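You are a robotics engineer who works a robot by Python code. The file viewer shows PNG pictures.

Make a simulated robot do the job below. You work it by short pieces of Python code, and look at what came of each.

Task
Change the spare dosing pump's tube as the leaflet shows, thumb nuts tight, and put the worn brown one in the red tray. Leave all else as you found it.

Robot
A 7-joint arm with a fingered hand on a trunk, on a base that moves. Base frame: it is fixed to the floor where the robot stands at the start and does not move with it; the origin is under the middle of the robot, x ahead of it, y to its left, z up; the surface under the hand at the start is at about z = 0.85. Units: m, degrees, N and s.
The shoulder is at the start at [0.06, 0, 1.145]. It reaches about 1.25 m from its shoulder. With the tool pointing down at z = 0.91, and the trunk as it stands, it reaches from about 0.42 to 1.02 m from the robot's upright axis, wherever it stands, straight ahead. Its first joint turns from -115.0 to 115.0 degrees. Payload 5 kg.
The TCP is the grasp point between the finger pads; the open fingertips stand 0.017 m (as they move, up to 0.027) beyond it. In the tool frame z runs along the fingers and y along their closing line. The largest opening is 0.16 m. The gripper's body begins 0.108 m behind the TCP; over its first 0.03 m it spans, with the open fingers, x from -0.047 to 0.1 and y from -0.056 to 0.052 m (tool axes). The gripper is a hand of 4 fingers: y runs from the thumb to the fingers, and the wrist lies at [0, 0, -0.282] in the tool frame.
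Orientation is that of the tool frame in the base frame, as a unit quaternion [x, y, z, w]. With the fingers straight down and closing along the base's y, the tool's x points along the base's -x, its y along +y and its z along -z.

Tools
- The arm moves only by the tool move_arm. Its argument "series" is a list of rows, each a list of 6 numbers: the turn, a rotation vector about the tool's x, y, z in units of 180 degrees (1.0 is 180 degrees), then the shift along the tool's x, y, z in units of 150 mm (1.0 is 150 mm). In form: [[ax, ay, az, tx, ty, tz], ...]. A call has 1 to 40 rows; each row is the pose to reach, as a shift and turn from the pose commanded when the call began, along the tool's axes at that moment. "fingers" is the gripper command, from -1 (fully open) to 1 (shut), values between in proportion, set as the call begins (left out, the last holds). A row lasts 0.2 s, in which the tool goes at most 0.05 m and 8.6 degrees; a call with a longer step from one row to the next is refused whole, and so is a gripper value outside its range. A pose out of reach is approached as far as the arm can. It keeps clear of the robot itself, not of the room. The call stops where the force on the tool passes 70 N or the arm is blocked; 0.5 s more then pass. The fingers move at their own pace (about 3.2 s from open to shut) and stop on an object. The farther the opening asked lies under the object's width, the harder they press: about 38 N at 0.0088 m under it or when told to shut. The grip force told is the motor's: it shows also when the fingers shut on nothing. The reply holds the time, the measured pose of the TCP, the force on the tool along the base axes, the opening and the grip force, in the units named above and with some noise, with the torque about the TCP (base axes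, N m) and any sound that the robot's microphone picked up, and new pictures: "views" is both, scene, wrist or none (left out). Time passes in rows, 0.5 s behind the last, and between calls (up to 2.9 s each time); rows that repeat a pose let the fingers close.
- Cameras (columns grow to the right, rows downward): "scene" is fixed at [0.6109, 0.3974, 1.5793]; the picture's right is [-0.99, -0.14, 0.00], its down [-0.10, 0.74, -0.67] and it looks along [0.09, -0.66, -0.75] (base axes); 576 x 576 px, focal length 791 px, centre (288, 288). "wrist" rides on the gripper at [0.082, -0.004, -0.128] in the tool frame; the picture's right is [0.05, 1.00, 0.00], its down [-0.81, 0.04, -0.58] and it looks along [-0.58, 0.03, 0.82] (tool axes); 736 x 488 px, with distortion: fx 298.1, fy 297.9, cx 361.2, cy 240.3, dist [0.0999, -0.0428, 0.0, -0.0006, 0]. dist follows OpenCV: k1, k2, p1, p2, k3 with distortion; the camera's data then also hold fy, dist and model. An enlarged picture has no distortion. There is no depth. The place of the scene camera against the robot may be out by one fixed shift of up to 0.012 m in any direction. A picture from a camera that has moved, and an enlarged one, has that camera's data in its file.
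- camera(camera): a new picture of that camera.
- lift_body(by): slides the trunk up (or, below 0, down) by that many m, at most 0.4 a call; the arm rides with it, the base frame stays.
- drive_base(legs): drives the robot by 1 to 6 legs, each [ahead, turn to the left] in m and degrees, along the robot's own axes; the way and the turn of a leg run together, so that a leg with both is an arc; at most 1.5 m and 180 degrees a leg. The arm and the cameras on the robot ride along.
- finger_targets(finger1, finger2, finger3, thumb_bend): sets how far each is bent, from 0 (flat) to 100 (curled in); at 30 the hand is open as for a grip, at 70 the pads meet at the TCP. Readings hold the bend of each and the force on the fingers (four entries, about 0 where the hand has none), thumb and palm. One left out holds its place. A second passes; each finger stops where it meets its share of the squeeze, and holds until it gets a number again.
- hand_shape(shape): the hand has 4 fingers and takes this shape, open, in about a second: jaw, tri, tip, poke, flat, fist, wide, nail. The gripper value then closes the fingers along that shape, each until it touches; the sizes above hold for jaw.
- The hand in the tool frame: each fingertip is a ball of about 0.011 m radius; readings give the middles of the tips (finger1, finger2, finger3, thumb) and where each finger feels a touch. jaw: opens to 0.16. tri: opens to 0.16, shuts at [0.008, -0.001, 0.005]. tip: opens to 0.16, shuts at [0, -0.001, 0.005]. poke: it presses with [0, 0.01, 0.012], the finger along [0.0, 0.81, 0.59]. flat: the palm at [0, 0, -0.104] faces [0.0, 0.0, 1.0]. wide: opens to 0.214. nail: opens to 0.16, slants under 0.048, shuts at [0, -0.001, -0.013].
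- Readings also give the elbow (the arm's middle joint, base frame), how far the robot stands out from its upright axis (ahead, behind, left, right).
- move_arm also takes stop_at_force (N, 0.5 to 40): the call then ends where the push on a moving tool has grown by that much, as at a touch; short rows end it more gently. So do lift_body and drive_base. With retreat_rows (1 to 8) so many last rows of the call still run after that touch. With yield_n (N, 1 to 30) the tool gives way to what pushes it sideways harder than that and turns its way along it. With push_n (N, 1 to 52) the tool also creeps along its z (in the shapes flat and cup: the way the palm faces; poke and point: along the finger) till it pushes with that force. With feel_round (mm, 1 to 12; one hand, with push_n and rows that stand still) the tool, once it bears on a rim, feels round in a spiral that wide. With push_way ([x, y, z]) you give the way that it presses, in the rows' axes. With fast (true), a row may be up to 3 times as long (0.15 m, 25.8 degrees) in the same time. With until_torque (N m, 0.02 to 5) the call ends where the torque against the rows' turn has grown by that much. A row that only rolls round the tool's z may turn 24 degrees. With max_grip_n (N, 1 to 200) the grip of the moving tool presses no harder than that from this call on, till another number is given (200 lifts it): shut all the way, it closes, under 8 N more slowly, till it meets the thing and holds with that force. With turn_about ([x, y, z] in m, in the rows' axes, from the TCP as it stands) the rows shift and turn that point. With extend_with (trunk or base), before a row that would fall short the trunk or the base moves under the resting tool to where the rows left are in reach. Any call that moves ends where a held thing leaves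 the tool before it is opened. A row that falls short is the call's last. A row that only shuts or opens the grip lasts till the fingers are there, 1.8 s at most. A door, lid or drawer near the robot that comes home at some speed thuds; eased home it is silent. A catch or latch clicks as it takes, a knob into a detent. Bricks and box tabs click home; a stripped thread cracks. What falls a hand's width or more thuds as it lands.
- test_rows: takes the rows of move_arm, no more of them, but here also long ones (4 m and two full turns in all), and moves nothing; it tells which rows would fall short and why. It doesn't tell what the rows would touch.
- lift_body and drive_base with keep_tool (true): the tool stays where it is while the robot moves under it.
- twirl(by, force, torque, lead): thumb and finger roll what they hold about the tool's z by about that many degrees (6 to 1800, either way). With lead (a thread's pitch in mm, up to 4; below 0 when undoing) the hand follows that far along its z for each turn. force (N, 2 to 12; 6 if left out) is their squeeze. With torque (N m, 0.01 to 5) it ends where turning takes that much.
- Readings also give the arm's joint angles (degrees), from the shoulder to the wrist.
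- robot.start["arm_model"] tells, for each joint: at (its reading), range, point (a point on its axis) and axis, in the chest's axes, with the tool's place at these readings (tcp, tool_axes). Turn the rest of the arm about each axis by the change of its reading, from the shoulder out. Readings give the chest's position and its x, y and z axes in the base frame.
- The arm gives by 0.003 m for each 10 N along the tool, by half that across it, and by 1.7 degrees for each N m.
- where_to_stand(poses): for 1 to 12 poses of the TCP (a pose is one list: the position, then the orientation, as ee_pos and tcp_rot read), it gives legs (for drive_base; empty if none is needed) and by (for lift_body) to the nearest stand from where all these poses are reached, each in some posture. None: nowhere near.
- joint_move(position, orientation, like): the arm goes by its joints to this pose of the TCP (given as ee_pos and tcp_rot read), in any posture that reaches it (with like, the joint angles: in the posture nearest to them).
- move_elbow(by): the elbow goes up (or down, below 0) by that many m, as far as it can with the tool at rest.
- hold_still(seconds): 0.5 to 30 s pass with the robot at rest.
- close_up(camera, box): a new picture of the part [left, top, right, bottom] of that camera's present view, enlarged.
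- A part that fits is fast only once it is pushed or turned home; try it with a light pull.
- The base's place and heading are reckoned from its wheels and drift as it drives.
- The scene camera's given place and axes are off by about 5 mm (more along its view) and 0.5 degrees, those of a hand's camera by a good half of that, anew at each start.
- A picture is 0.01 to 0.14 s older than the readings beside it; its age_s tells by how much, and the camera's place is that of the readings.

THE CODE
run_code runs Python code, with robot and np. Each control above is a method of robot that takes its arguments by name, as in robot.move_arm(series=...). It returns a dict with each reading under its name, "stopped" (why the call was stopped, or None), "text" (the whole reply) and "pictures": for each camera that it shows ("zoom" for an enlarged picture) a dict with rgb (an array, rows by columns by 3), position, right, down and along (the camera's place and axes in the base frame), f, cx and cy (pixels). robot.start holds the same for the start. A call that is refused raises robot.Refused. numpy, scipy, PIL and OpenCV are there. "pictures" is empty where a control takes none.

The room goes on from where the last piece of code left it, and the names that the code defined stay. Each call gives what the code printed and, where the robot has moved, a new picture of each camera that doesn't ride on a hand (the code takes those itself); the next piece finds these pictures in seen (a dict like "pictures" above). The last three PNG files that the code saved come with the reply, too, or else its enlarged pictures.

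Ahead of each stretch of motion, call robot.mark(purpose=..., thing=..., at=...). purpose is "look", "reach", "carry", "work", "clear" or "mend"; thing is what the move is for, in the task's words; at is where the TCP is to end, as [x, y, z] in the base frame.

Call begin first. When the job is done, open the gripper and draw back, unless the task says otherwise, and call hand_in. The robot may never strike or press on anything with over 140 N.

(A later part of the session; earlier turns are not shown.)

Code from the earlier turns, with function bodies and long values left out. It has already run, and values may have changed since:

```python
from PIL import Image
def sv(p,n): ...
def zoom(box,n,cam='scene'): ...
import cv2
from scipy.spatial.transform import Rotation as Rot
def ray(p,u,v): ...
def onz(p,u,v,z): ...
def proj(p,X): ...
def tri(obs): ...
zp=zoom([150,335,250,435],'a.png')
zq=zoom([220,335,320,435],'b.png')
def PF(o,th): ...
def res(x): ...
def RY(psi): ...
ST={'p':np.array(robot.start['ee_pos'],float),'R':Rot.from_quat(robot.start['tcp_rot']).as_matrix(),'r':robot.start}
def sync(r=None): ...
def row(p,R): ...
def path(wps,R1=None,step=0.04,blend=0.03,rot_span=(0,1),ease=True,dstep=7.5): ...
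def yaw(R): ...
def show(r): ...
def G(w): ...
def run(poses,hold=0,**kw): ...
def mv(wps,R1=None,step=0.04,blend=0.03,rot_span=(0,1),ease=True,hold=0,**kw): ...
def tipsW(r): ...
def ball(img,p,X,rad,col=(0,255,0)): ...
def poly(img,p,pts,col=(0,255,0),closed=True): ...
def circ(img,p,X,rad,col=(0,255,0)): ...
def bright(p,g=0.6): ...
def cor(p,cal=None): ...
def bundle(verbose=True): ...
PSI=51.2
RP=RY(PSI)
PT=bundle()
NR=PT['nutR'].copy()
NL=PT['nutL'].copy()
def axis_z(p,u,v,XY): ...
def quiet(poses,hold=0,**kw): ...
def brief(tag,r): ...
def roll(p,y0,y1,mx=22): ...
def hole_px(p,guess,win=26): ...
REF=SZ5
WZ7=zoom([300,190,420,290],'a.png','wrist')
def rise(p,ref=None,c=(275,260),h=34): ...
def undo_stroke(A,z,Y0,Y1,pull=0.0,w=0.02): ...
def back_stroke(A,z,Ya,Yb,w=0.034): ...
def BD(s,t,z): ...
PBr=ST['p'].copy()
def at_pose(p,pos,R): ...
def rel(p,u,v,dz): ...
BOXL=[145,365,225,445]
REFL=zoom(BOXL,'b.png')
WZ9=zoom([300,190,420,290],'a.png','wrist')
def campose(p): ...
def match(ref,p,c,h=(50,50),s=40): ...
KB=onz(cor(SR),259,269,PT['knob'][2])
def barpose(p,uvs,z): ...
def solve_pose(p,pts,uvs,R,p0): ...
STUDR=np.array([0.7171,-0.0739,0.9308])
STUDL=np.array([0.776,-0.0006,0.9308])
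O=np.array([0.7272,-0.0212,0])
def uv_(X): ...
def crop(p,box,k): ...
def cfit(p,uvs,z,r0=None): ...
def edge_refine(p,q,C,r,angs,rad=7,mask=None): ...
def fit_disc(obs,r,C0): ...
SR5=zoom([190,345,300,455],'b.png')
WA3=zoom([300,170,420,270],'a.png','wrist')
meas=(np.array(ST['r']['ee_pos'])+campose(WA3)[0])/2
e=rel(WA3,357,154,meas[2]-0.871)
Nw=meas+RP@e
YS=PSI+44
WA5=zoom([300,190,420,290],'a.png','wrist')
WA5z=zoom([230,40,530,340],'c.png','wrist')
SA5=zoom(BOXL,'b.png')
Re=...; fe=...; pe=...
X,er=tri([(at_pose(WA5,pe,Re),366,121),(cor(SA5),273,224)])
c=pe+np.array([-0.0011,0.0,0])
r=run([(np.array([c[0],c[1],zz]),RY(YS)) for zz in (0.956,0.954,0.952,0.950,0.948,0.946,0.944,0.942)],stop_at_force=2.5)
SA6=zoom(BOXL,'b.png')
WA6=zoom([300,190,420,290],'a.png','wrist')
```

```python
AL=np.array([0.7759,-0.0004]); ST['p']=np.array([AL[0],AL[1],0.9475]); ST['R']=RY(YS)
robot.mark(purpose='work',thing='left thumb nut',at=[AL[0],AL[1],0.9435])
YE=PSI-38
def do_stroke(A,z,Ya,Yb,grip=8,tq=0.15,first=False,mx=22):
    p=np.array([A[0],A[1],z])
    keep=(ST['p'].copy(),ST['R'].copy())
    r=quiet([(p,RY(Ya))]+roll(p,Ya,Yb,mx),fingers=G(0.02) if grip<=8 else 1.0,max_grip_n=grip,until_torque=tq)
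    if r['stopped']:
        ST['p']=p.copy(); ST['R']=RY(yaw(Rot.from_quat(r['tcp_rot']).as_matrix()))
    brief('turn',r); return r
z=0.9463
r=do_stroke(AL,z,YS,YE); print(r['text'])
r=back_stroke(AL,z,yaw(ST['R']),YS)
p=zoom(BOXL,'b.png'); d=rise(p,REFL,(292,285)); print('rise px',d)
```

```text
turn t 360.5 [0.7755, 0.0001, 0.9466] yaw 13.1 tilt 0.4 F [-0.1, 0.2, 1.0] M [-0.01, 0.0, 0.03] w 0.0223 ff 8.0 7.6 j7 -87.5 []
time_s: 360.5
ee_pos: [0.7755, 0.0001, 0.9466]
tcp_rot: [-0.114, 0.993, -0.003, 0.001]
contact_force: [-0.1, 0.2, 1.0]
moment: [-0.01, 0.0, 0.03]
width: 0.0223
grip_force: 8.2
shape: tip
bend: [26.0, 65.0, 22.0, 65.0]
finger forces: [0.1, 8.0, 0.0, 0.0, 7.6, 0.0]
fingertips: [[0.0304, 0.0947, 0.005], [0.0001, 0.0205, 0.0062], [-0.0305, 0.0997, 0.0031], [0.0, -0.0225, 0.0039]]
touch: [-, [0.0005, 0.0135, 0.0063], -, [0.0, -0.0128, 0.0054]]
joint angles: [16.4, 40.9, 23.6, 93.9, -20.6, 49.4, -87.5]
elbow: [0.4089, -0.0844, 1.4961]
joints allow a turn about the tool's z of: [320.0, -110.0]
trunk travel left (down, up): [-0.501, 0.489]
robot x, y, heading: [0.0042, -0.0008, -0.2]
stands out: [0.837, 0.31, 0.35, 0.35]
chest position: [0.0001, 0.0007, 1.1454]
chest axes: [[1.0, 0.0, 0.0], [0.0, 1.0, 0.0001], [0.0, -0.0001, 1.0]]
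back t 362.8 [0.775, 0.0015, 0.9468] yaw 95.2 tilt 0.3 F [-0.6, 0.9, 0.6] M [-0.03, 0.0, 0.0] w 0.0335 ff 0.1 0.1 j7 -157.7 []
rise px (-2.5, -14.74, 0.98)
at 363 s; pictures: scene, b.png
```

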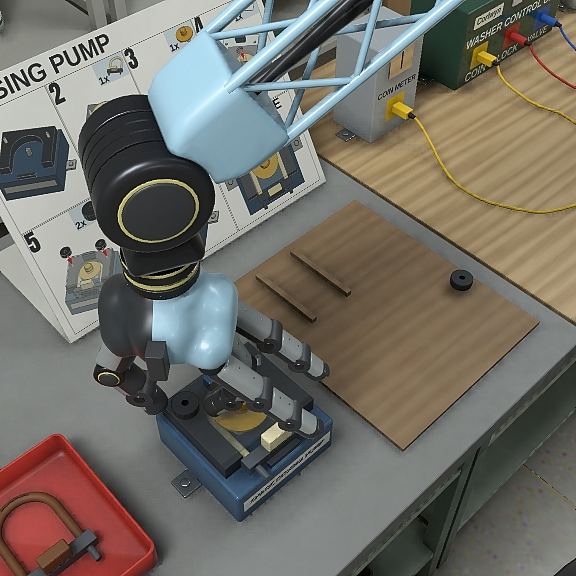

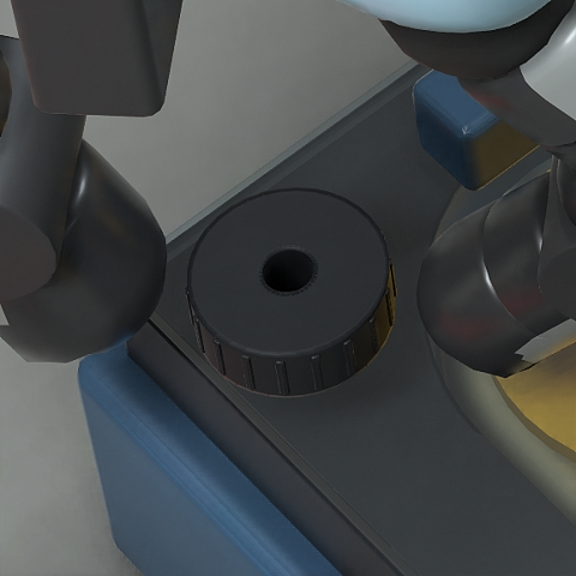

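```python
def resample(p,like):
    k=like['f']/p['f']; M=np.array([[k,0,like['cx']-k*p['cx']],[0,k,like['cy']-k*p['cy']]])
    q=dict(like); q['rgb']=cv2.warpAffine(np.asarray(p['rgb']).astype(np.uint8),M,(576,576),flags=cv2.INTER_CUBIC); return q
ORL=resample(zp,REFL); tightL=rise(ORL,REFL,(292,285)); print('original tight',tightL)
last=d[1]; Ycur=YS; YS=PSI+52
for k in range(20):
    z=0.9437+max(0,-(last-tightL[1]))/4.2*0.001*0.9
    r=do_stroke(AL,z,Ycur,YE)
    if r['stopped']: break
    r=back_stroke(AL,z,YE,YS); Ycur=YS
    p=zoom(BOXL,'b.png'); d=rise(p,REFL,(292,285)); print('   rise px',d)
    if d[1]-last<0.5 or d[1]>tightL[1]-1.6: break
    last=d[1]
```

```text
original tight (-0.08, 0.4, 0.97)
turn t 364.9 [0.7754, -0.0003, 0.9466] yaw 12.7 tilt 0.1 F [-0.5, 1.3, 0.0] M [-0.04, -0.02, 0.04] w 0.0237 ff 7.3 6.1 j7 -87.7 []
back t 367.4 [0.7753, -0.0004, 0.9463] yaw 103.3 tilt 0.1 F [0.7, 0.3, 0.8] M [0.05, -0.01, 0.0] w 0.0341 ff 0.0 0.0 j7 -165.3 []
   rise px (-2.48, -13.72, 0.97)
turn t 369.8 [0.7763, -0.0003, 0.9469] yaw 13.0 tilt 0.2 F [-0.9, 0.9, -0.4] M [-0.02, -0.03, 0.08] w 0.0234 ff 7.1 6.6 j7 -87.9 []
back t 372.3 [0.7763, -0.0012, 0.947] yaw 103.2 tilt 0.1 F [-0.5, 0.2, 0.7] M [0.07, -0.01, 0.01] w 0.0342 ff 0.0 0.0 j7 -165.4 []
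   rise px (-2.31, -12.66, 0.97)
turn t 374.7 [0.7758, -0.0, 0.9461] yaw 13.3 tilt 0.1 F [1.7, 0.5, -0.3] M [0.01, -0.02, 0.05] w 0.0241 ff 6.2 5.8 j7 -88.2 []
back t 377.2 [0.7761, -0.0, 0.9466] yaw 103.6 tilt 0.4 F [-0.5, 0.4, -0.4] M [-0.03, -0.02, -0.05] w 0.0343 ff 0.0 0.0 j7 -164.8 []
   rise px (-2.04, -11.64, 0.97)
turn t 379.5 [0.776, -0.0003, 0.9459] yaw 12.5 tilt 0.2 F [-1.0, 3.5, -0.6] M [0.03, -0.06, 0.02] w 0.0253 ff 7.8 3.6 j7 -87.0 []
back t 382.4 [0.7757, 0.0003, 0.9454] yaw 103.5 tilt 0.4 F [0.4, -0.2, -0.2] M [-0.02, 0.02, 0.01] w 0.0352 ff 0.0 0.0 j7 -165.0 []
   rise px (-1.9, -10.56, 0.97)
turn t 384.7 [0.7739, 0.0006, 0.9452] yaw 13.0 tilt 0.4 F [-0.4, -0.6, 0.5] M [-0.04, -0.01, 0.0] w 0.024 ff 6.1 5.5 j7 -87.4 []
back t 387.2 [0.7741, 0.0006, 0.9451] yaw 103.5 tilt 0.4 F [-0.6, 0.1, -0.2] M [-0.04, 0.05, 0.03] w 0.0334 ff 0.0 0.0 j7 -165.1 []
   rise px (-1.74, -9.49, 0.97)
turn t 389.5 [0.7753, 0.0006, 0.9444] yaw 12.9 tilt 0.1 F [1.3, 3.1, 0.7] M [0.04, 0.01, 0.05] w 0.0223 ff 7.8 5.4 j7 -87.8 []
back t 392.0 [0.7748, -0.0016, 0.9471] yaw 103.5 tilt 0.3 F [0.3, 0.6, -0.2] M [0.05, -0.01, 0.0] w 0.0335 ff 0.0 0.0 j7 -165.3 []
   rise px (-1.48, -8.55, 0.97)
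turn t 394.3 [0.7741, -0.0002, 0.9452] yaw 12.9 tilt 0.1 F [-0.6, 1.6, 1.4] M [0.0, 0.01, 0.03] w 0.0224 ff 7.7 5.7 j7 -87.8 []
back t 396.8 [0.7752, 0.0004, 0.9457] yaw 103.6 tilt 0.4 F [-0.3, 0.3, -0.8] M [-0.03, 0.01, -0.02] w 0.0334 ff 0.0 0.0 j7 -164.9 []
   rise px (-1.34, -7.49, 0.97)
turn t 399.1 [0.7753, -0.002, 0.9448] yaw 12.9 tilt 0.4 F [-0.8, 0.5, 0.5] M [0.0, 0.02, 0.03] w 0.0226 ff 7.4 6.7 j7 -87.5 []
back t 401.8 [0.7757, -0.0008, 0.9448] yaw 103.2 tilt 0.1 F [0.5, 0.2, 0.1] M [0.0, -0.01, 0.03] w 0.0334 ff 0.0 0.0 j7 -164.9 []
   rise px (-1.14, -6.45, 0.97)
turn t 404.0 [0.7752, -0.0008, 0.9447] yaw 12.9 tilt 0.2 F [-0.6, 1.0, -0.7] M [0.02, 0.05, 0.0] w 0.0223 ff 7.1 5.7 j7 -87.6 []
back t 406.5 [0.7754, -0.0004, 0.9446] yaw 103.5 tilt 0.3 F [-0.3, 0.1, -0.6] M [-0.01, -0.03, -0.04] w 0.0337 ff 0.0 0.1 j7 -165.0 []
   rise px (-0.95, -5.35, 0.97)
turn t 408.6 [0.7753, 0.0008, 0.9438] yaw 12.7 tilt 0.3 F [-0.5, -1.0, 0.4] M [-0.04, -0.01, -0.01] w 0.0243 ff 6.1 6.5 j7 -87.4 []
back t 411.1 [0.7753, 0.0007, 0.9441] yaw 103.3 tilt 0.2 F [-0.3, 0.0, 0.1] M [-0.01, -0.02, 0.01] w 0.0349 ff 0.1 0.0 j7 -165.2 []
   rise px (-0.75, -4.3, 0.97)
turn t 413.4 [0.7753, 0.0006, 0.9436] yaw 12.9 tilt 0.5 F [-0.1, 1.4, 0.4] M [-0.01, 0.01, 0.04] w 0.0246 ff 6.9 5.8 j7 -87.3 []
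back t 415.9 [0.7751, 0.0008, 0.9442] yaw 103.2 tilt 0.3 F [0.2, -0.4, -0.3] M [-0.04, 0.01, -0.02] w 0.0346 ff 0.1 0.0 j7 -164.7 []
   rise px (-0.6, -3.22, 0.97)
turn t 418.2 [0.7754, 0.0008, 0.9442] yaw 13.1 tilt 0.3 F [-1.0, 0.8, -0.7] M [0.05, 0.01, 0.01] w 0.0242 ff 6.2 5.1 j7 -87.6 []
back t 420.8 [0.7748, 0.0003, 0.9448] yaw 103.2 tilt 0.2 F [-0.7, -0.1, 0.2] M [0.06, 0.0, 0.0] w 0.0341 ff 0.0 0.1 j7 -164.7 []
   rise px (-0.43, -2.22, 0.97)
turn t 423.2 [0.7754, -0.0001, 0.9452] yaw 13.0 tilt 0.3 F [0.6, 0.8, 0.7] M [-0.01, -0.02, 0.01] w 0.0232 ff 7.3 6.3 j7 -87.3 []
back t 425.7 [0.7758, 0.0006, 0.9439] yaw 103.3 tilt 0.3 F [0.9, -0.4, 0.1] M [-0.03, 0.03, -0.03] w 0.0343 ff 0.1 0.0 j7 -165.0 []
   rise px (-0.21, -1.22, 0.98)
turn t 428.0 [0.7755, 0.0003, 0.9435] yaw 13.1 tilt 0.2 F [-0.3, 3.0, -0.2] M [0.01, 0.0, 0.06] w 0.025 ff 6.9 4.0 j7 -87.7 []
back t 430.5 [0.7757, 0.0002, 0.9434] yaw 103.5 tilt 0.3 F [0.5, 0.1, 0.2] M [0.02, -0.01, 0.0] w 0.0333 ff 0.0 0.0 j7 -164.9 []
   rise px (-0.15, -0.34, 0.98)
at 430 s; pictures: scene, b.png
```

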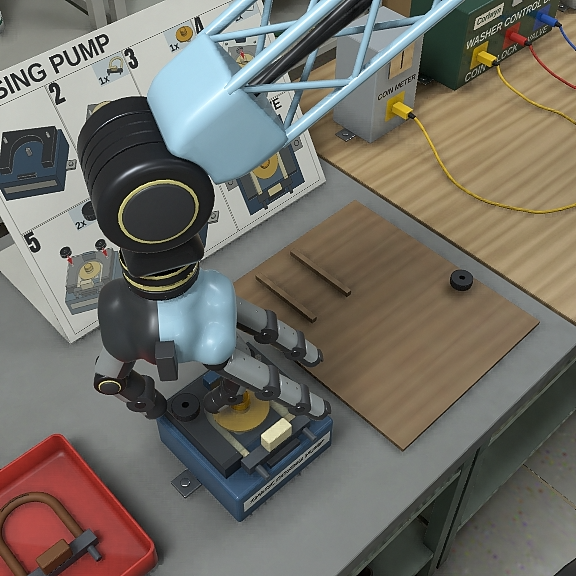

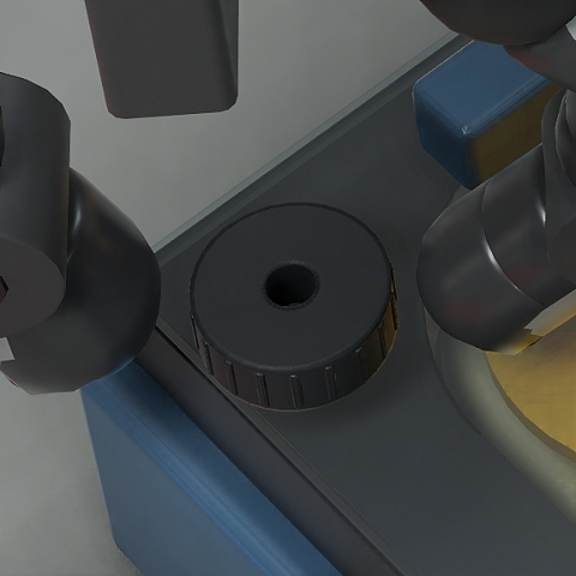

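```python
def final_stroke(A,z,Ya,Ym,Yb,grip=20,tq=0.25,slow=4):
    p=np.array([A[0],A[1],z])
    ps=[(p,RY(Ya))]+(roll(p,Ya,Ym,20) if Ya!=Ym else [])+roll(p,Ym,Yb,slow)
    r=quiet(ps,fingers=1.0,max_grip_n=grip,until_torque=tq)
    if r['stopped']:
        ST['p']=p.copy(); ST['R']=RY(yaw(Rot.from_quat(r['tcp_rot']).as_matrix()))
    show(r); return r
r=final_stroke(AL,0.9433,YS,YS-40,YE)
WF1=zoom([300,190,420,290],'a.png','wrist')
```

```text
t 434.6 pos [0.7757, -0.0005, 0.9434] yaw 13.33 zax [-0.0022  0.0018 -1.    ] F [2.1, -0.4, 1.3] M [-0.02, -0.01, 0.01] w 0.0223 g 19.8 stop None
   tips [[0.0301, 0.0945, 0.0039], [0.0004, 0.0214, 0.0059], [-0.0305, 0.0952, 0.0048], [-0.0008, -0.0218, 0.0042]] ff [0.0, 17.2, 0.1, 0.0, 18.0, 0.1] j [17.1, 41.5, 24.4, 93.8, -21.1, 49.5, -87.5]
   >> touch: [-, [-0.0008, 0.0127, 0.0063], -, [0.0013, -0.0128, 0.0056]]
   >> joints allow a turn about the tool's z of: [320.0, -110.0]
at 435 s; pictures: scene, a.png
```

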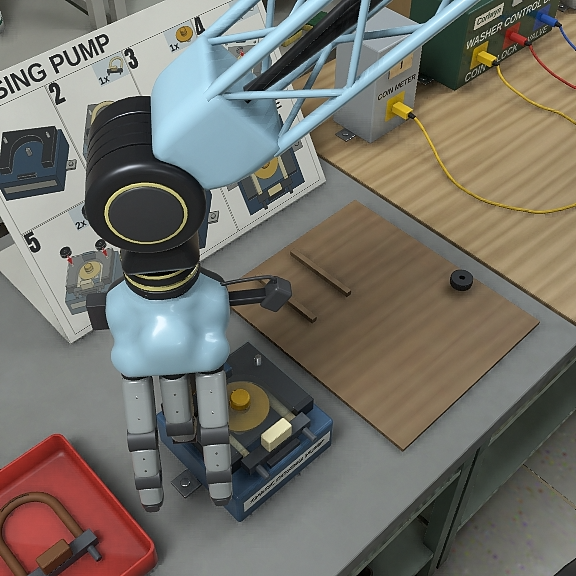

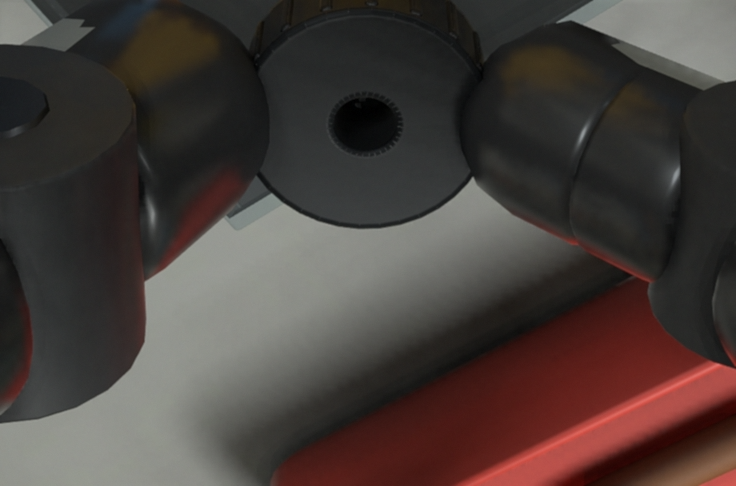

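```python
YS2=PSI+34
r=back_stroke(AL,0.9433,YE,YS2)
p=zoom(BOXL,'b.png'); d=rise(p,REFL,(292,285)); print('   rise px',d)
r=final_stroke(AL,0.9433,YS2,YS2,YE,slow=4.5)
WF2=zoom([300,190,420,290],'a.png','wrist')
```

```text
back t 436.9 [0.7755, -0.0, 0.9446] yaw 85.5 tilt 0.4 F [-0.3, -0.4, 0.2] M [0.0, 0.0, 0.01] w 0.0338 ff 0.0 0.0 j7 -148.9 []
   rise px (0.19, 0.48, 0.98)
t 441.3 pos [0.7761, 0.0009, 0.9428] yaw 12.97 zax [-0.0037 -0.0024 -1.    ] F [0.4, 0.8, -0.2] M [0.0, 0.02, 0.1] w 0.0226 g 19.6 stop None
   tips [[0.0299, 0.0951, 0.0055], [-0.0003, 0.0207, 0.0059], [-0.0293, 0.094, 0.0047], [0.0001, -0.0209, 0.0032]] ff [0.0, 17.6, 0.0, 0.0, 17.3, 0.1] j [16.7, 41.5, 24.0, 93.7, -20.8, 49.5, -87.4]
   >> touch: [-, [0.0, 0.0132, 0.0054], -, [-0.0006, -0.0129, 0.0049]]
   >> joints allow a turn about the tool's z of: [320.0, -110.0]
at 441 s; pictures: scene, b.png, a.png
```

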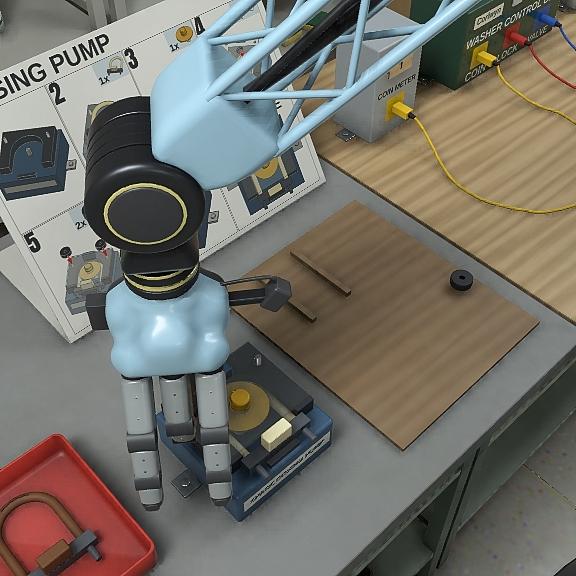

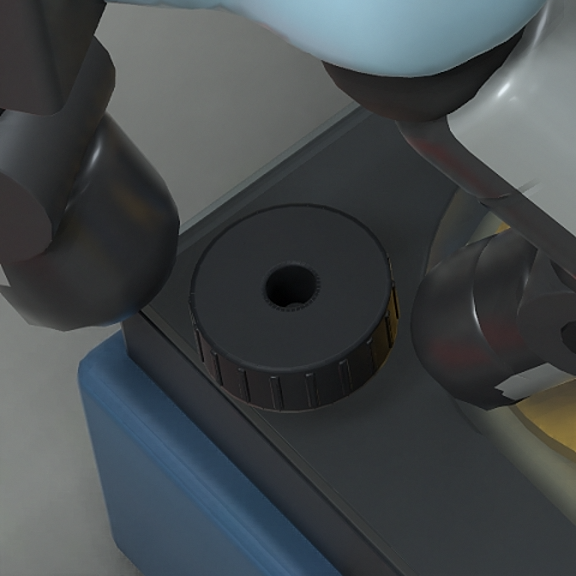

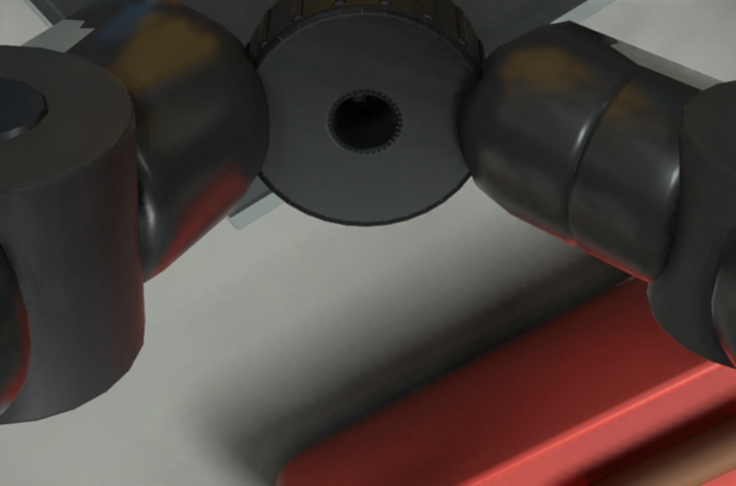

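```python
r=back_stroke(AL,0.9433,YE,YS2)
p=zoom(BOXL,'b.png'); d=rise(p,REFL,(292,285)); print('   rise px',d); PL1=p
r=final_stroke(AL,0.9433,YS2,YS2,YS2-36,slow=4,tq=0.25)
p=zoom(BOXL,'c.png'); print('   rise px',rise(p,REFL,(292,285)))
WF3=zoom([300,190,420,290],'a.png','wrist')
```

```text
back t 443.7 [0.775, -0.0025, 0.9437] yaw 85.2 tilt 0.4 F [-0.5, -0.2, -1.2] M [-0.01, 0.01, 0.0] w 0.0357 ff 0.1 0.1 j7 -148.9 []
   rise px (-0.04, 0.76, 0.98)
t 447.3 pos [0.7747, -0.0021, 0.944] yaw 49.39 zax [ 0.0015 -0.0081 -1.    ] F [-1.2, -1.0, -0.1] M [-0.04, -0.04, 0.22] w 0.0232 g 19.7 stop None
   tips [[0.0306, 0.0989, 0.0027], [-0.001, 0.0207, 0.0055], [-0.0301, 0.0988, 0.0029], [-0.0008, -0.0219, 0.0025]] ff [0.0, 18.0, 0.1, 0.0, 17.8, 0.1] j [22.1, 43.2, 32.1, 93.9, -28.5, 51.1, -118.0]
   >> touch: [-, [0.0001, 0.0137, 0.0062], -, [0.0004, -0.0126, 0.0062]]
   >> joints allow a turn about the tool's z of: [350.0, -80.0]
   rise px (17.49, -38.65, 0.28)
at 447 s; pictures: scene, b.png, c.png, a.png
```

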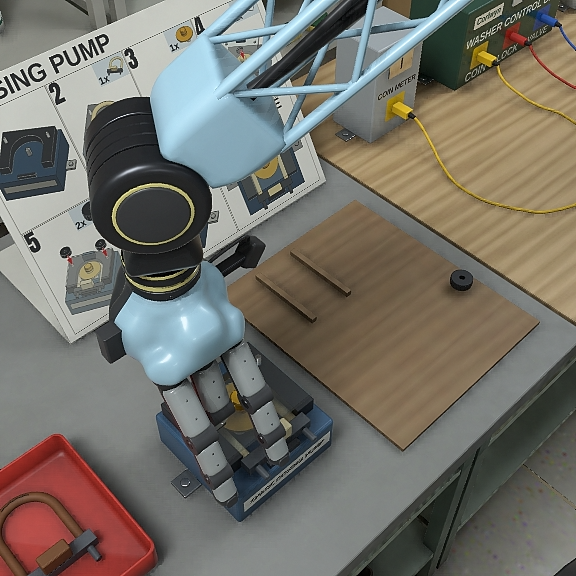

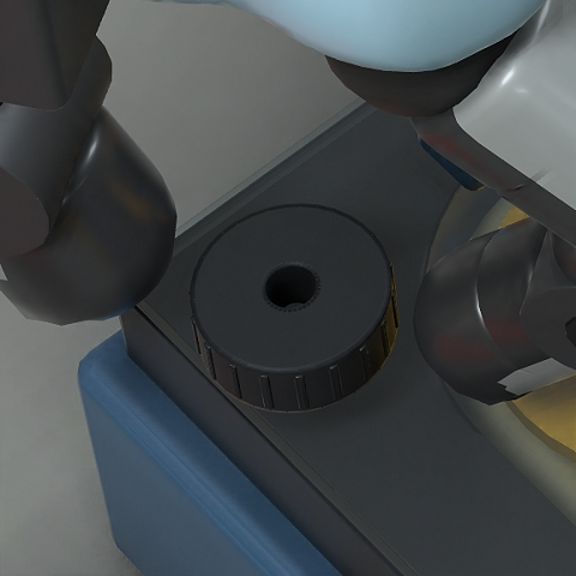

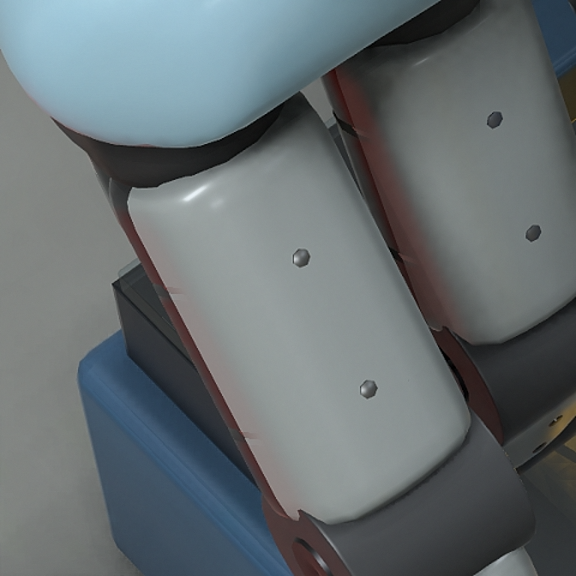

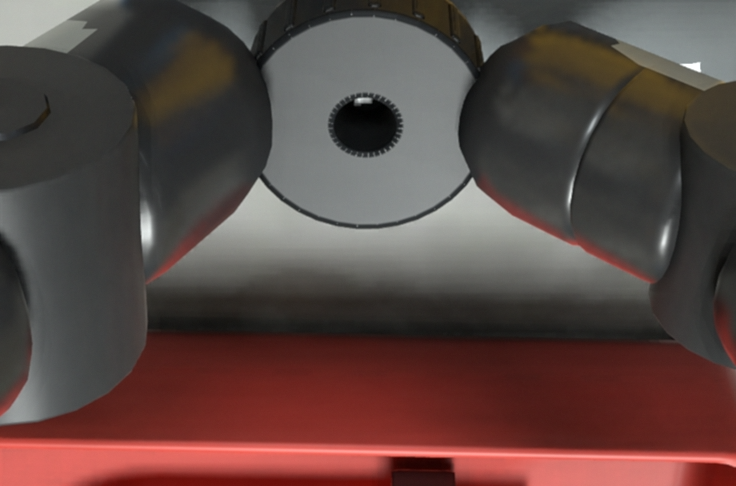

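```python
WF3r=zoom([320,175,400,235],'a.png','wrist')
y=yaw(ST['R']); p0=ST['p'].copy()
r=quiet(roll(p0,y,y-12,3),hold=1,until_torque=0.12); show(r)
if r['stopped']: ST['p']=p0
WF4r=zoom([320,175,400,235],'b.png','wrist')
Image.fromarray(np.vstack([bright(WF3r,.5)[60:330],bright(WF4r,.5)[60:330]])).save('c.png')
```

```text
t 448.4 pos [0.775, -0.0013, 0.9424] yaw 37.56 zax [-0.0044 -0.0057 -1.    ] F [-0.7, -0.2, 3.5] M [-0.04, -0.02, 0.29] w 0.0232 g 19.8 stop None
   tips [[0.0306, 0.0989, 0.0027], [-0.001, 0.0207, 0.0055], [-0.0301, 0.0988, 0.0029], [-0.0008, -0.0219, 0.0025]] ff [0.0, 19.7, 0.0, 0.1, 20.0, 0.0] j [20.2, 42.6, 29.4, 93.6, -25.9, 50.9, -108.1]
   >> touch: [-, [-0.0014, 0.0121, 0.0063], -, [0.001, -0.014, 0.0058]]
   >> joints allow a turn about the tool's z of: [340.0, -90.0]
at 448 s; pictures: scene, a.png, b.png, c.png
```

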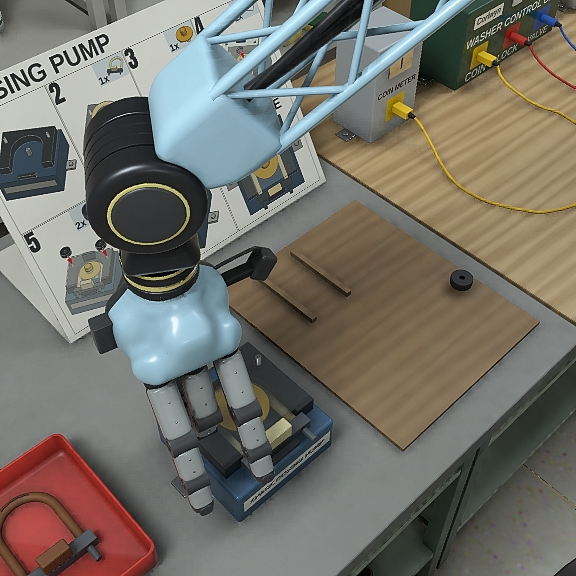

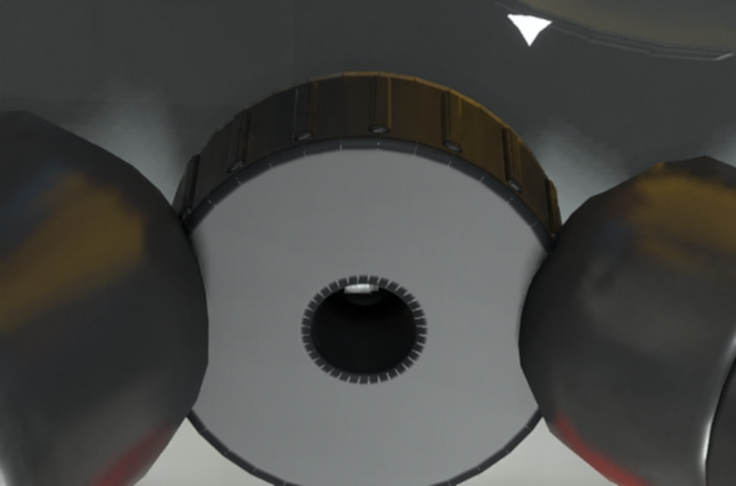

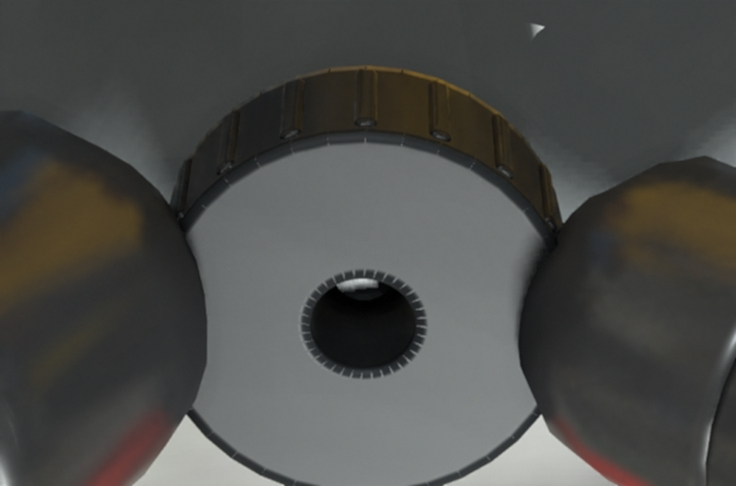

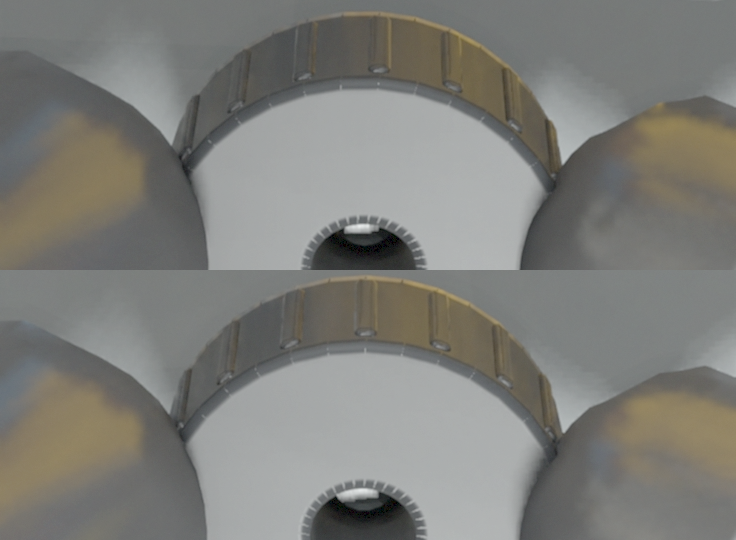

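```python
P0=ST['p'].copy()
robot.mark(purpose='clear',thing='left thumb nut',at=[P0[0],P0[1],0.97])
r=quiet([(P0,ST['R'])],fingers=G(0.036)); brief('open',r)
robot.mark(purpose='reach',thing='right thumb nut',at=[PBr[0],PBr[1],0.876])
r=mv([[P0[0],P0[1],0.995],[PBr[0]+0.02,PBr[1]+0.02,0.96],[PBr[0],PBr[1],0.89]],RP,step=0.045,blend=0.04,hold=1,rot_span=(0.2,.8),fingers=G(0.039))
WB3=zoom([300,170,420,270],'a.png','wrist'); print(campose(WB3)[0])
PL2=zoom(BOXL,'b.png'); print('rise px',rise(PL2,REFL,(292,285)))
SS2=zoom([220,315,300,395],'c.png')
```

```text
open t 449.9 [0.7748, -0.0006, 0.9428] yaw 37.2 tilt 0.5 F [0.09, 0.15, 1.17] M [-0.01, 0.03, -0.01] w 0.0374 ff 0.1 0.0 j7 -107.8 []
t 453.2 pos [0.4968, -0.27, 0.8904] yaw 51.18 zax [-0.0027 -0.0035 -1.    ] F [-0.3, -0.3, -0.7] M [0.01, -0.03, -0.01] w 0.0403 g 0.0 stop None
   tips [[0.0295, 0.1242, -0.0148], [0.0001, 0.0303, 0.0058], [-0.0298, 0.1236, -0.0146], [0.0002, -0.0332, 0.0049]] ff [0.0, 0.0, 0.0, 0.0, 0.0, 0.0] j [56.1, 31.1, 28.9, 126.0, -30.6, 29.7, -144.8]
   >> joints allow a turn about the tool's z of: [360.0, -60.0]
[ 0.4968 -0.2689  0.892 ]
rise px (0.1, 0.78, 0.98)
at 453 s; pictures: scene, a.png, b.png, c.png
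```

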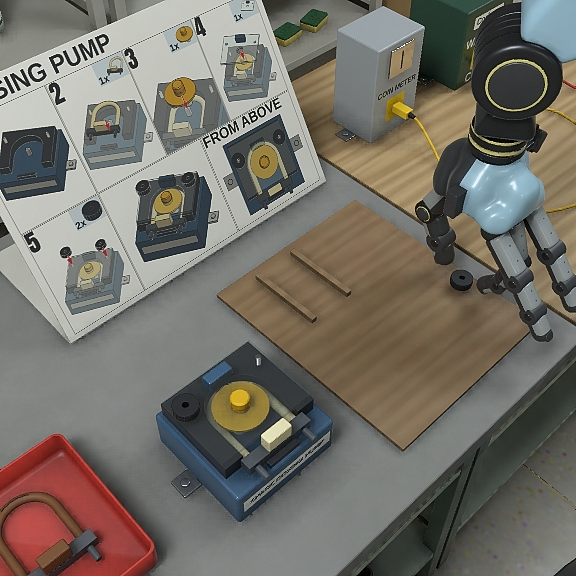

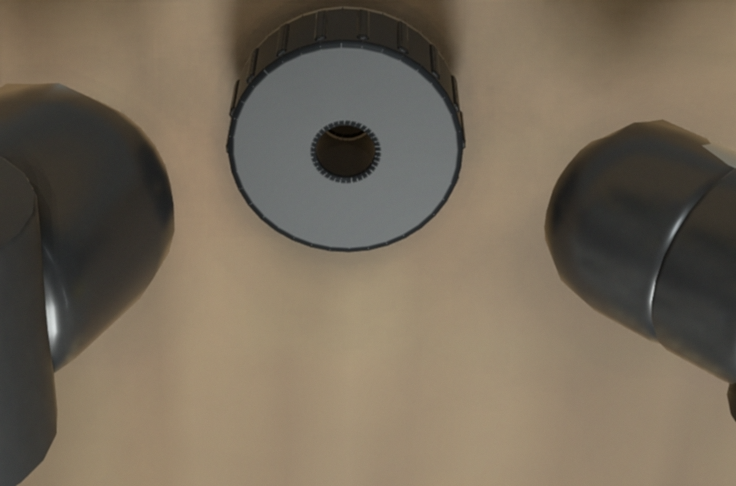

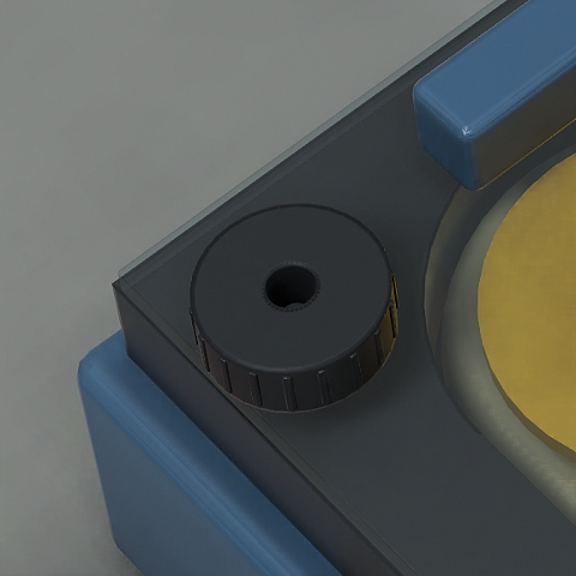

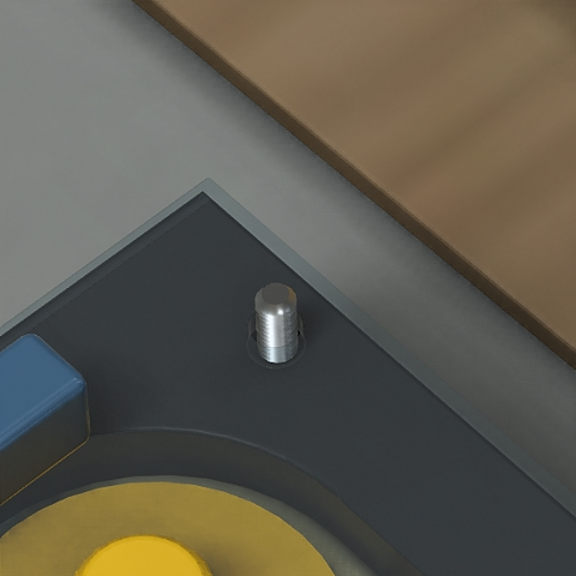

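```python
meas=(np.array(ST['r']['ee_pos'])+campose(WB3)[0])/2
e=rel(WB3,346,151,meas[2]-0.871); Nw=meas+RP@e; print(e,Nw,ST['p'])
ST['p']=(ST['p']+meas)/2
c=Nw+RP@np.array([0,0.0007,0]); c[2]=0.8756
r=quiet([(np.array([c[0],c[1],zz]),RP) for zz in (0.886,0.880,0.8756)],fingers=G(0.037)); brief('down',r); print(r.get('touch'))
r=run([(ST['p'].copy(),RP)],hold=1,fingers=G(0.015),max_grip_n=8)
assert r['grip_force']>6
YS=PSI+36
robot.mark(purpose='carry',thing='right thumb nut',at=[STUDR[0],STUDR[1],0.947])
r=mv([[c[0],c[1],0.955],[STUDR[0]-0.03,STUDR[1]-0.03,0.985],[STUDR[0],STUDR[1],0.98],[STUDR[0],STUDR[1],0.957]],RY(YS),step=0.04,blend=0.04,rot_span=(0.15,.8),hold=1)
WB5=zoom([300,190,420,290],'a.png','wrist'); print(campose(WB5)[0])
WB5z=zoom([230,80,530,380],'c.png','wrist')
BOXR=[220,315,300,395]; SB5=zoom(BOXR,'b.png'); print(rise(SB5))
```

```text
[-0.0005 -0.0029  0.0202] [ 0.4994 -0.2709  0.871 ] [ 0.4995 -0.2701  0.89  ]
down t 454.3 [0.4988, -0.2709, 0.8762] yaw 51.2 tilt 0.3 F [-0.5, -0.9, 0.2] M [0.01, 0.0, -0.02] w 0.0368 ff 0.0 0.0 j7 -143.5 []
None
t 455.8 pos [0.4988, -0.2709, 0.8763] yaw 51.18 zax [-0.0027 -0.0035 -1.    ] F [-1.0, 0.3, -0.7] M [0.0, -0.03, -0.01] w 0.0243 g 7.8 stop None
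   tips [[0.0298, 0.1083, -0.0017], [-0.0004, 0.0209, 0.0051], [-0.0303, 0.1078, -0.0022], [0.0004, -0.0222, 0.0036]] ff [0.1, 6.4, 0.0, 0.0, 6.5, 0.0] j [54.8, 32.6, 27.3, 125.8, -32.1, 28.3, -143.5]
   >> mean force: [0.07, -0.01, -0.08]
   >> touch: [-, [-0.0012, 0.0142, 0.0057], -, [0.0005, -0.0126, 0.0038]]
   >> joints allow a turn about the tool's z of: [360.0, -60.0]
t 458.8 pos [0.7184, -0.073, 0.9571] yaw 87.00 zax [ 0.0013 -0.0043 -1.    ] F [0.2, 0.2, -0.2] M [-0.04, -0.01, 0.03] w 0.0242 g 7.6 stop None
   tips [[0.0298, 0.095, 0.0036], [-0.0004, 0.0209, 0.0051], [-0.0298, 0.0995, 0.0027], [0.0004, -0.0222, 0.0036]] ff [0.0, 6.5, 0.0, 0.0, 6.5, 0.1] j [36.3, 40.3, 41.3, 102.6, -34.1, 50.3, -156.1]
   >> touch: [-, [-0.0012, 0.013, 0.0059], -, [0.0015, -0.013, 0.0039]]
   >> joints allow a turn about the tool's z of: [360.0, -40.0]
[ 0.7189 -0.0734  0.9575]
(-11.38, -61.2, 0.98)
at 459 s; pictures: scene, a.png, c.png, b.png
```

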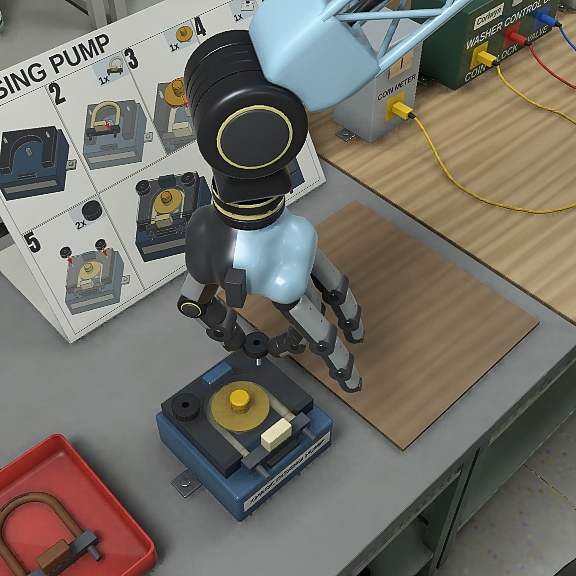

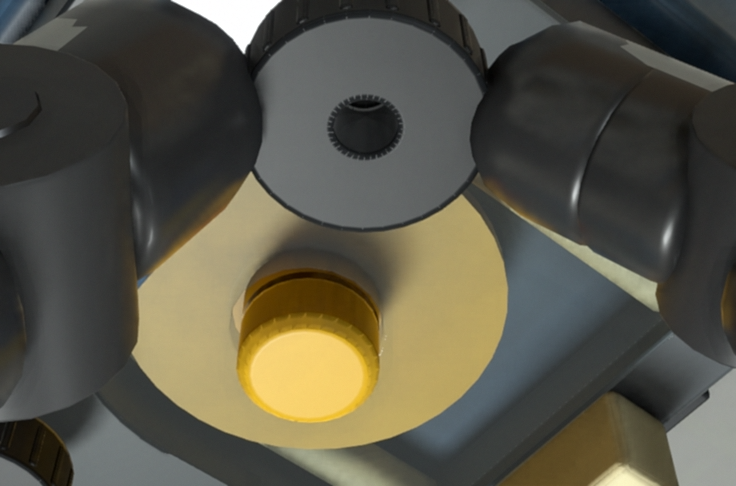

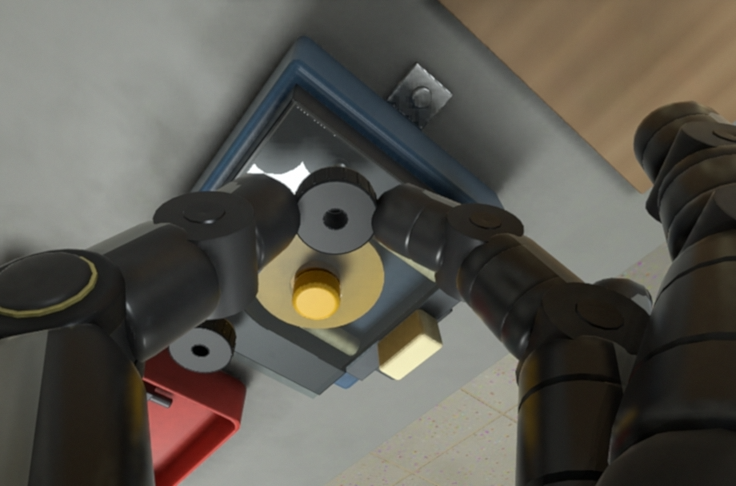

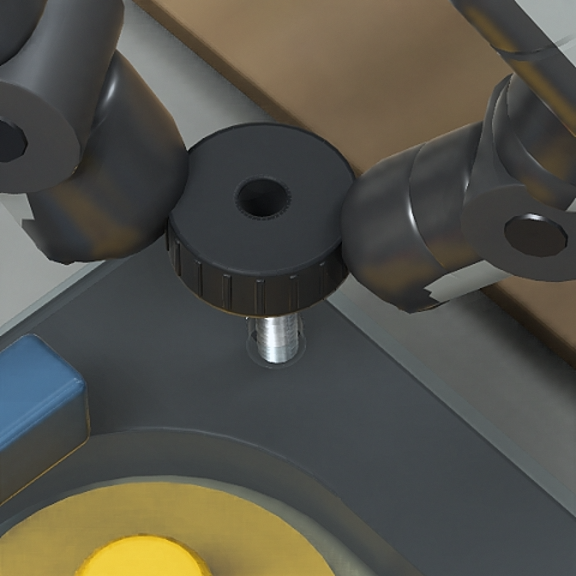

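```python
pf,Rf,ff=solve_pose(WB5z,[PT['hBR'],np.r_[NL[:2],0.9377],np.r_[O[:2],0.931],PT['hFL']],[(297,85),(200,350),(316,302),(321,393)],campose(WB5z)[1],campose(WB5z)[0]); print(pf,yaw(Rf),ff)
X,er=tri([(at_pose(WB5,pf,Rf),365,126),(cor(SB5),275-11.38,260-61.2)]); ref=axis_z(cor(REF),275,260,NR); print('nut top',X,er,'ref',ref)
off=(X-ref)[:2]; print(off); assert np.linalg.norm(off)<0.003
ST['p']=pf.copy()
c=pf-np.r_[off,0]
r=run([(np.array([c[0],c[1],zz]),RY(YS)) for zz in (0.956,0.954,0.952,0.950,0.948,0.946,0.944,0.942)],stop_at_force=2.5)
SB6=zoom(BOXR,'b.png'); print('rise px',rise(SB6)); WB6=zoom([300,190,420,290],'a.png','wrist'); print(campose(WB6)[0])
ORR=resample(zq,REF); tightR=rise(ORR); print('original',tightR)
```

```text
[ 0.7191 -0.068   0.952 ] 86.99247561745842 [-0.7  1.2 -1.2 -0.7  1.6 -2.9  0.6  2.6]
nut top [ 0.7188 -0.0718  0.9549] [0.001, 0.001] ref [ 0.717  -0.074   0.9382]
[0.0018 0.0022]
t 461.1 pos [0.7144, -0.075, 0.9489] yaw 87.00 zax [ 0.0013 -0.0043 -1.    ] F [-0.3, -0.2, 0.3] M [0.03, 0.0, -0.01] w 0.024 g 8.1 stop stopped in row 8: the force on the tool changed by as much as was asked; the commanded pose now lies on the row's line, as far along as the tool got
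   tips [[0.0298, 0.095, 0.0036], [-0.0004, 0.0209, 0.0051], [-0.0298, 0.0995, 0.0027], [0.0004, -0.0222, 0.0036]] ff [0.0, 6.7, 0.0, 0.0, 6.8, 0.1] j [36.4, 40.6, 40.9, 103.2, -34.5, 49.4, -156.0]
   >> touch: [-, [-0.0016, 0.0137, 0.0052], -, [0.0014, -0.0138, 0.0035]]
   >> joints allow a turn about the tool's z of: [360.0, -40.0]
   >> stopped in row 8: the force on the tool changed by as much as was asked; the commanded pose now lies on the row's line, as far along as the tool got
rise px (14.54, -43.72, 0.94)
[ 0.7142 -0.0766  0.9504]
original (0.06, 4.94, 0.95)
at 461 s; pictures: scene, b.png, a.png
```

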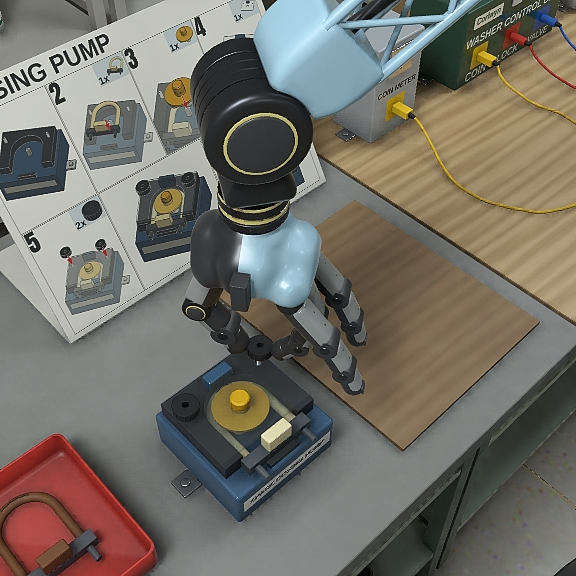

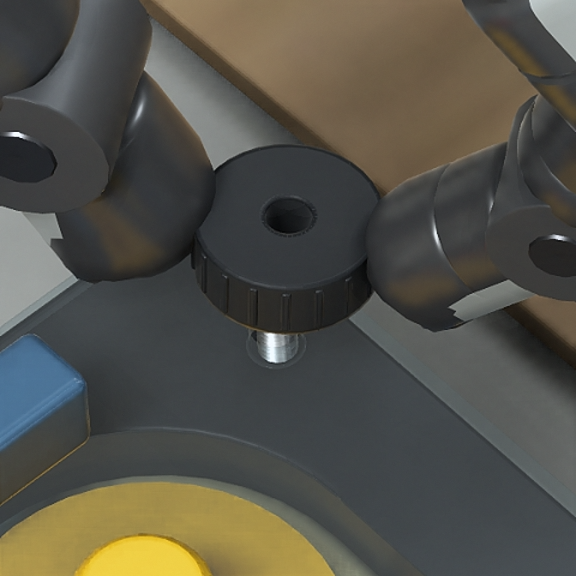

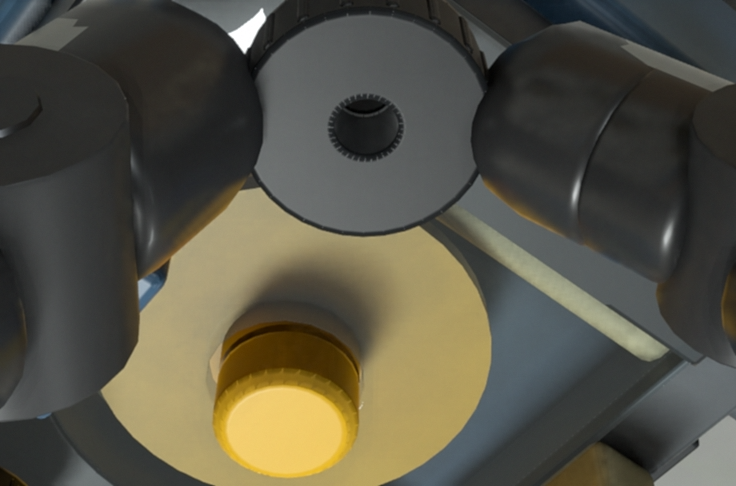

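```python
meas=(np.array(ST['r']['ee_pos'])+campose(WB6)[0])/2; Rm=RY(87.0); print('meas',meas)
KNOW=onz(cor(SR5),262,270,0.931); print('knob now',KNOW)
for zt_ in (0.949,0.950):
    k=rel(WB6,286,428,zt_-0.931); pk=KNOW-Rm@k
    n=rel(WB6,366,127,0.004); print(zt_,'tcp by knob',pk,'nut top',pk+Rm@n,'scene',onz(cor(SB6),289.5,216.3,zt_-0.004))
k=rel(WZ7,287,428,0.9455-0.931); pk=np.r_[KB[:2],0.931]-Rm@k; print('engaged ref tcp',pk,'nut',pk+Rm@rel(WZ7,364,113,0.006))
k=rel(WB5,308,372,0.9573-0.931); pk=KNOW-Rm@k; print('hover tcp',pk,'nut',pk+Rm@rel(WB5,365,126,0.004),onz(cor(SB5),263.6,198.8,0.9533))
```

```text
meas [ 0.7143 -0.0758  0.9497]
knob now [ 0.7266 -0.0216  0.931 ]
0.949 tcp by knob [ 0.7148 -0.0778  0.949 ] nut top [ 0.7153 -0.0773  0.945 ] scene [ 0.7152 -0.0768  0.945 ]
0.95 tcp by knob [ 0.7147 -0.0787  0.95  ] nut top [ 0.7152 -0.0782  0.946 ] scene [ 0.7151 -0.076   0.946 ]
engaged ref tcp [ 0.7158 -0.0749  0.9455] nut [ 0.7166 -0.075   0.9395]
hover tcp [ 0.7175 -0.0749  0.9573] nut [ 0.7182 -0.0745  0.9533] [ 0.7181 -0.073   0.9533]
at 461 s; pictures: none, as the robot has not moved
```

```python
robot.mark(purpose='mend',thing='right thumb nut',at=[0.7165,-0.0745,0.9465])
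ST['p']=np.array([0.7148,-0.0768,0.9492]); ST['R']=RY(YS); p0=ST['p'].copy()
c=p0+[0.0016,0.0017,0.002]
r=quiet([(p0+[0.0003,0.0003,0.002],RY(YS)),(c,RY(YS))],hold=1); brief('shift',r)
SB7=zoom(BOXR,'b.png'); d7=rise(SB7); print('rise px',d7); WB7=zoom([300,190,420,290],'a.png','wrist'); print(campose(WB7)[0])
```

```text
shift t 462.0 [0.7174, -0.0773, 0.952] yaw 87.0 tilt 0.2 F [-0.5, -0.4, -0.3] M [0.01, -0.02, 0.0] w 0.024 ff 6.6 6.8 j7 -156.0 []
rise px (0.83, -46.37, 0.97)
[ 0.7161 -0.0749  0.9517]
at 462 s; pictures: scene, b.png, a.png
```

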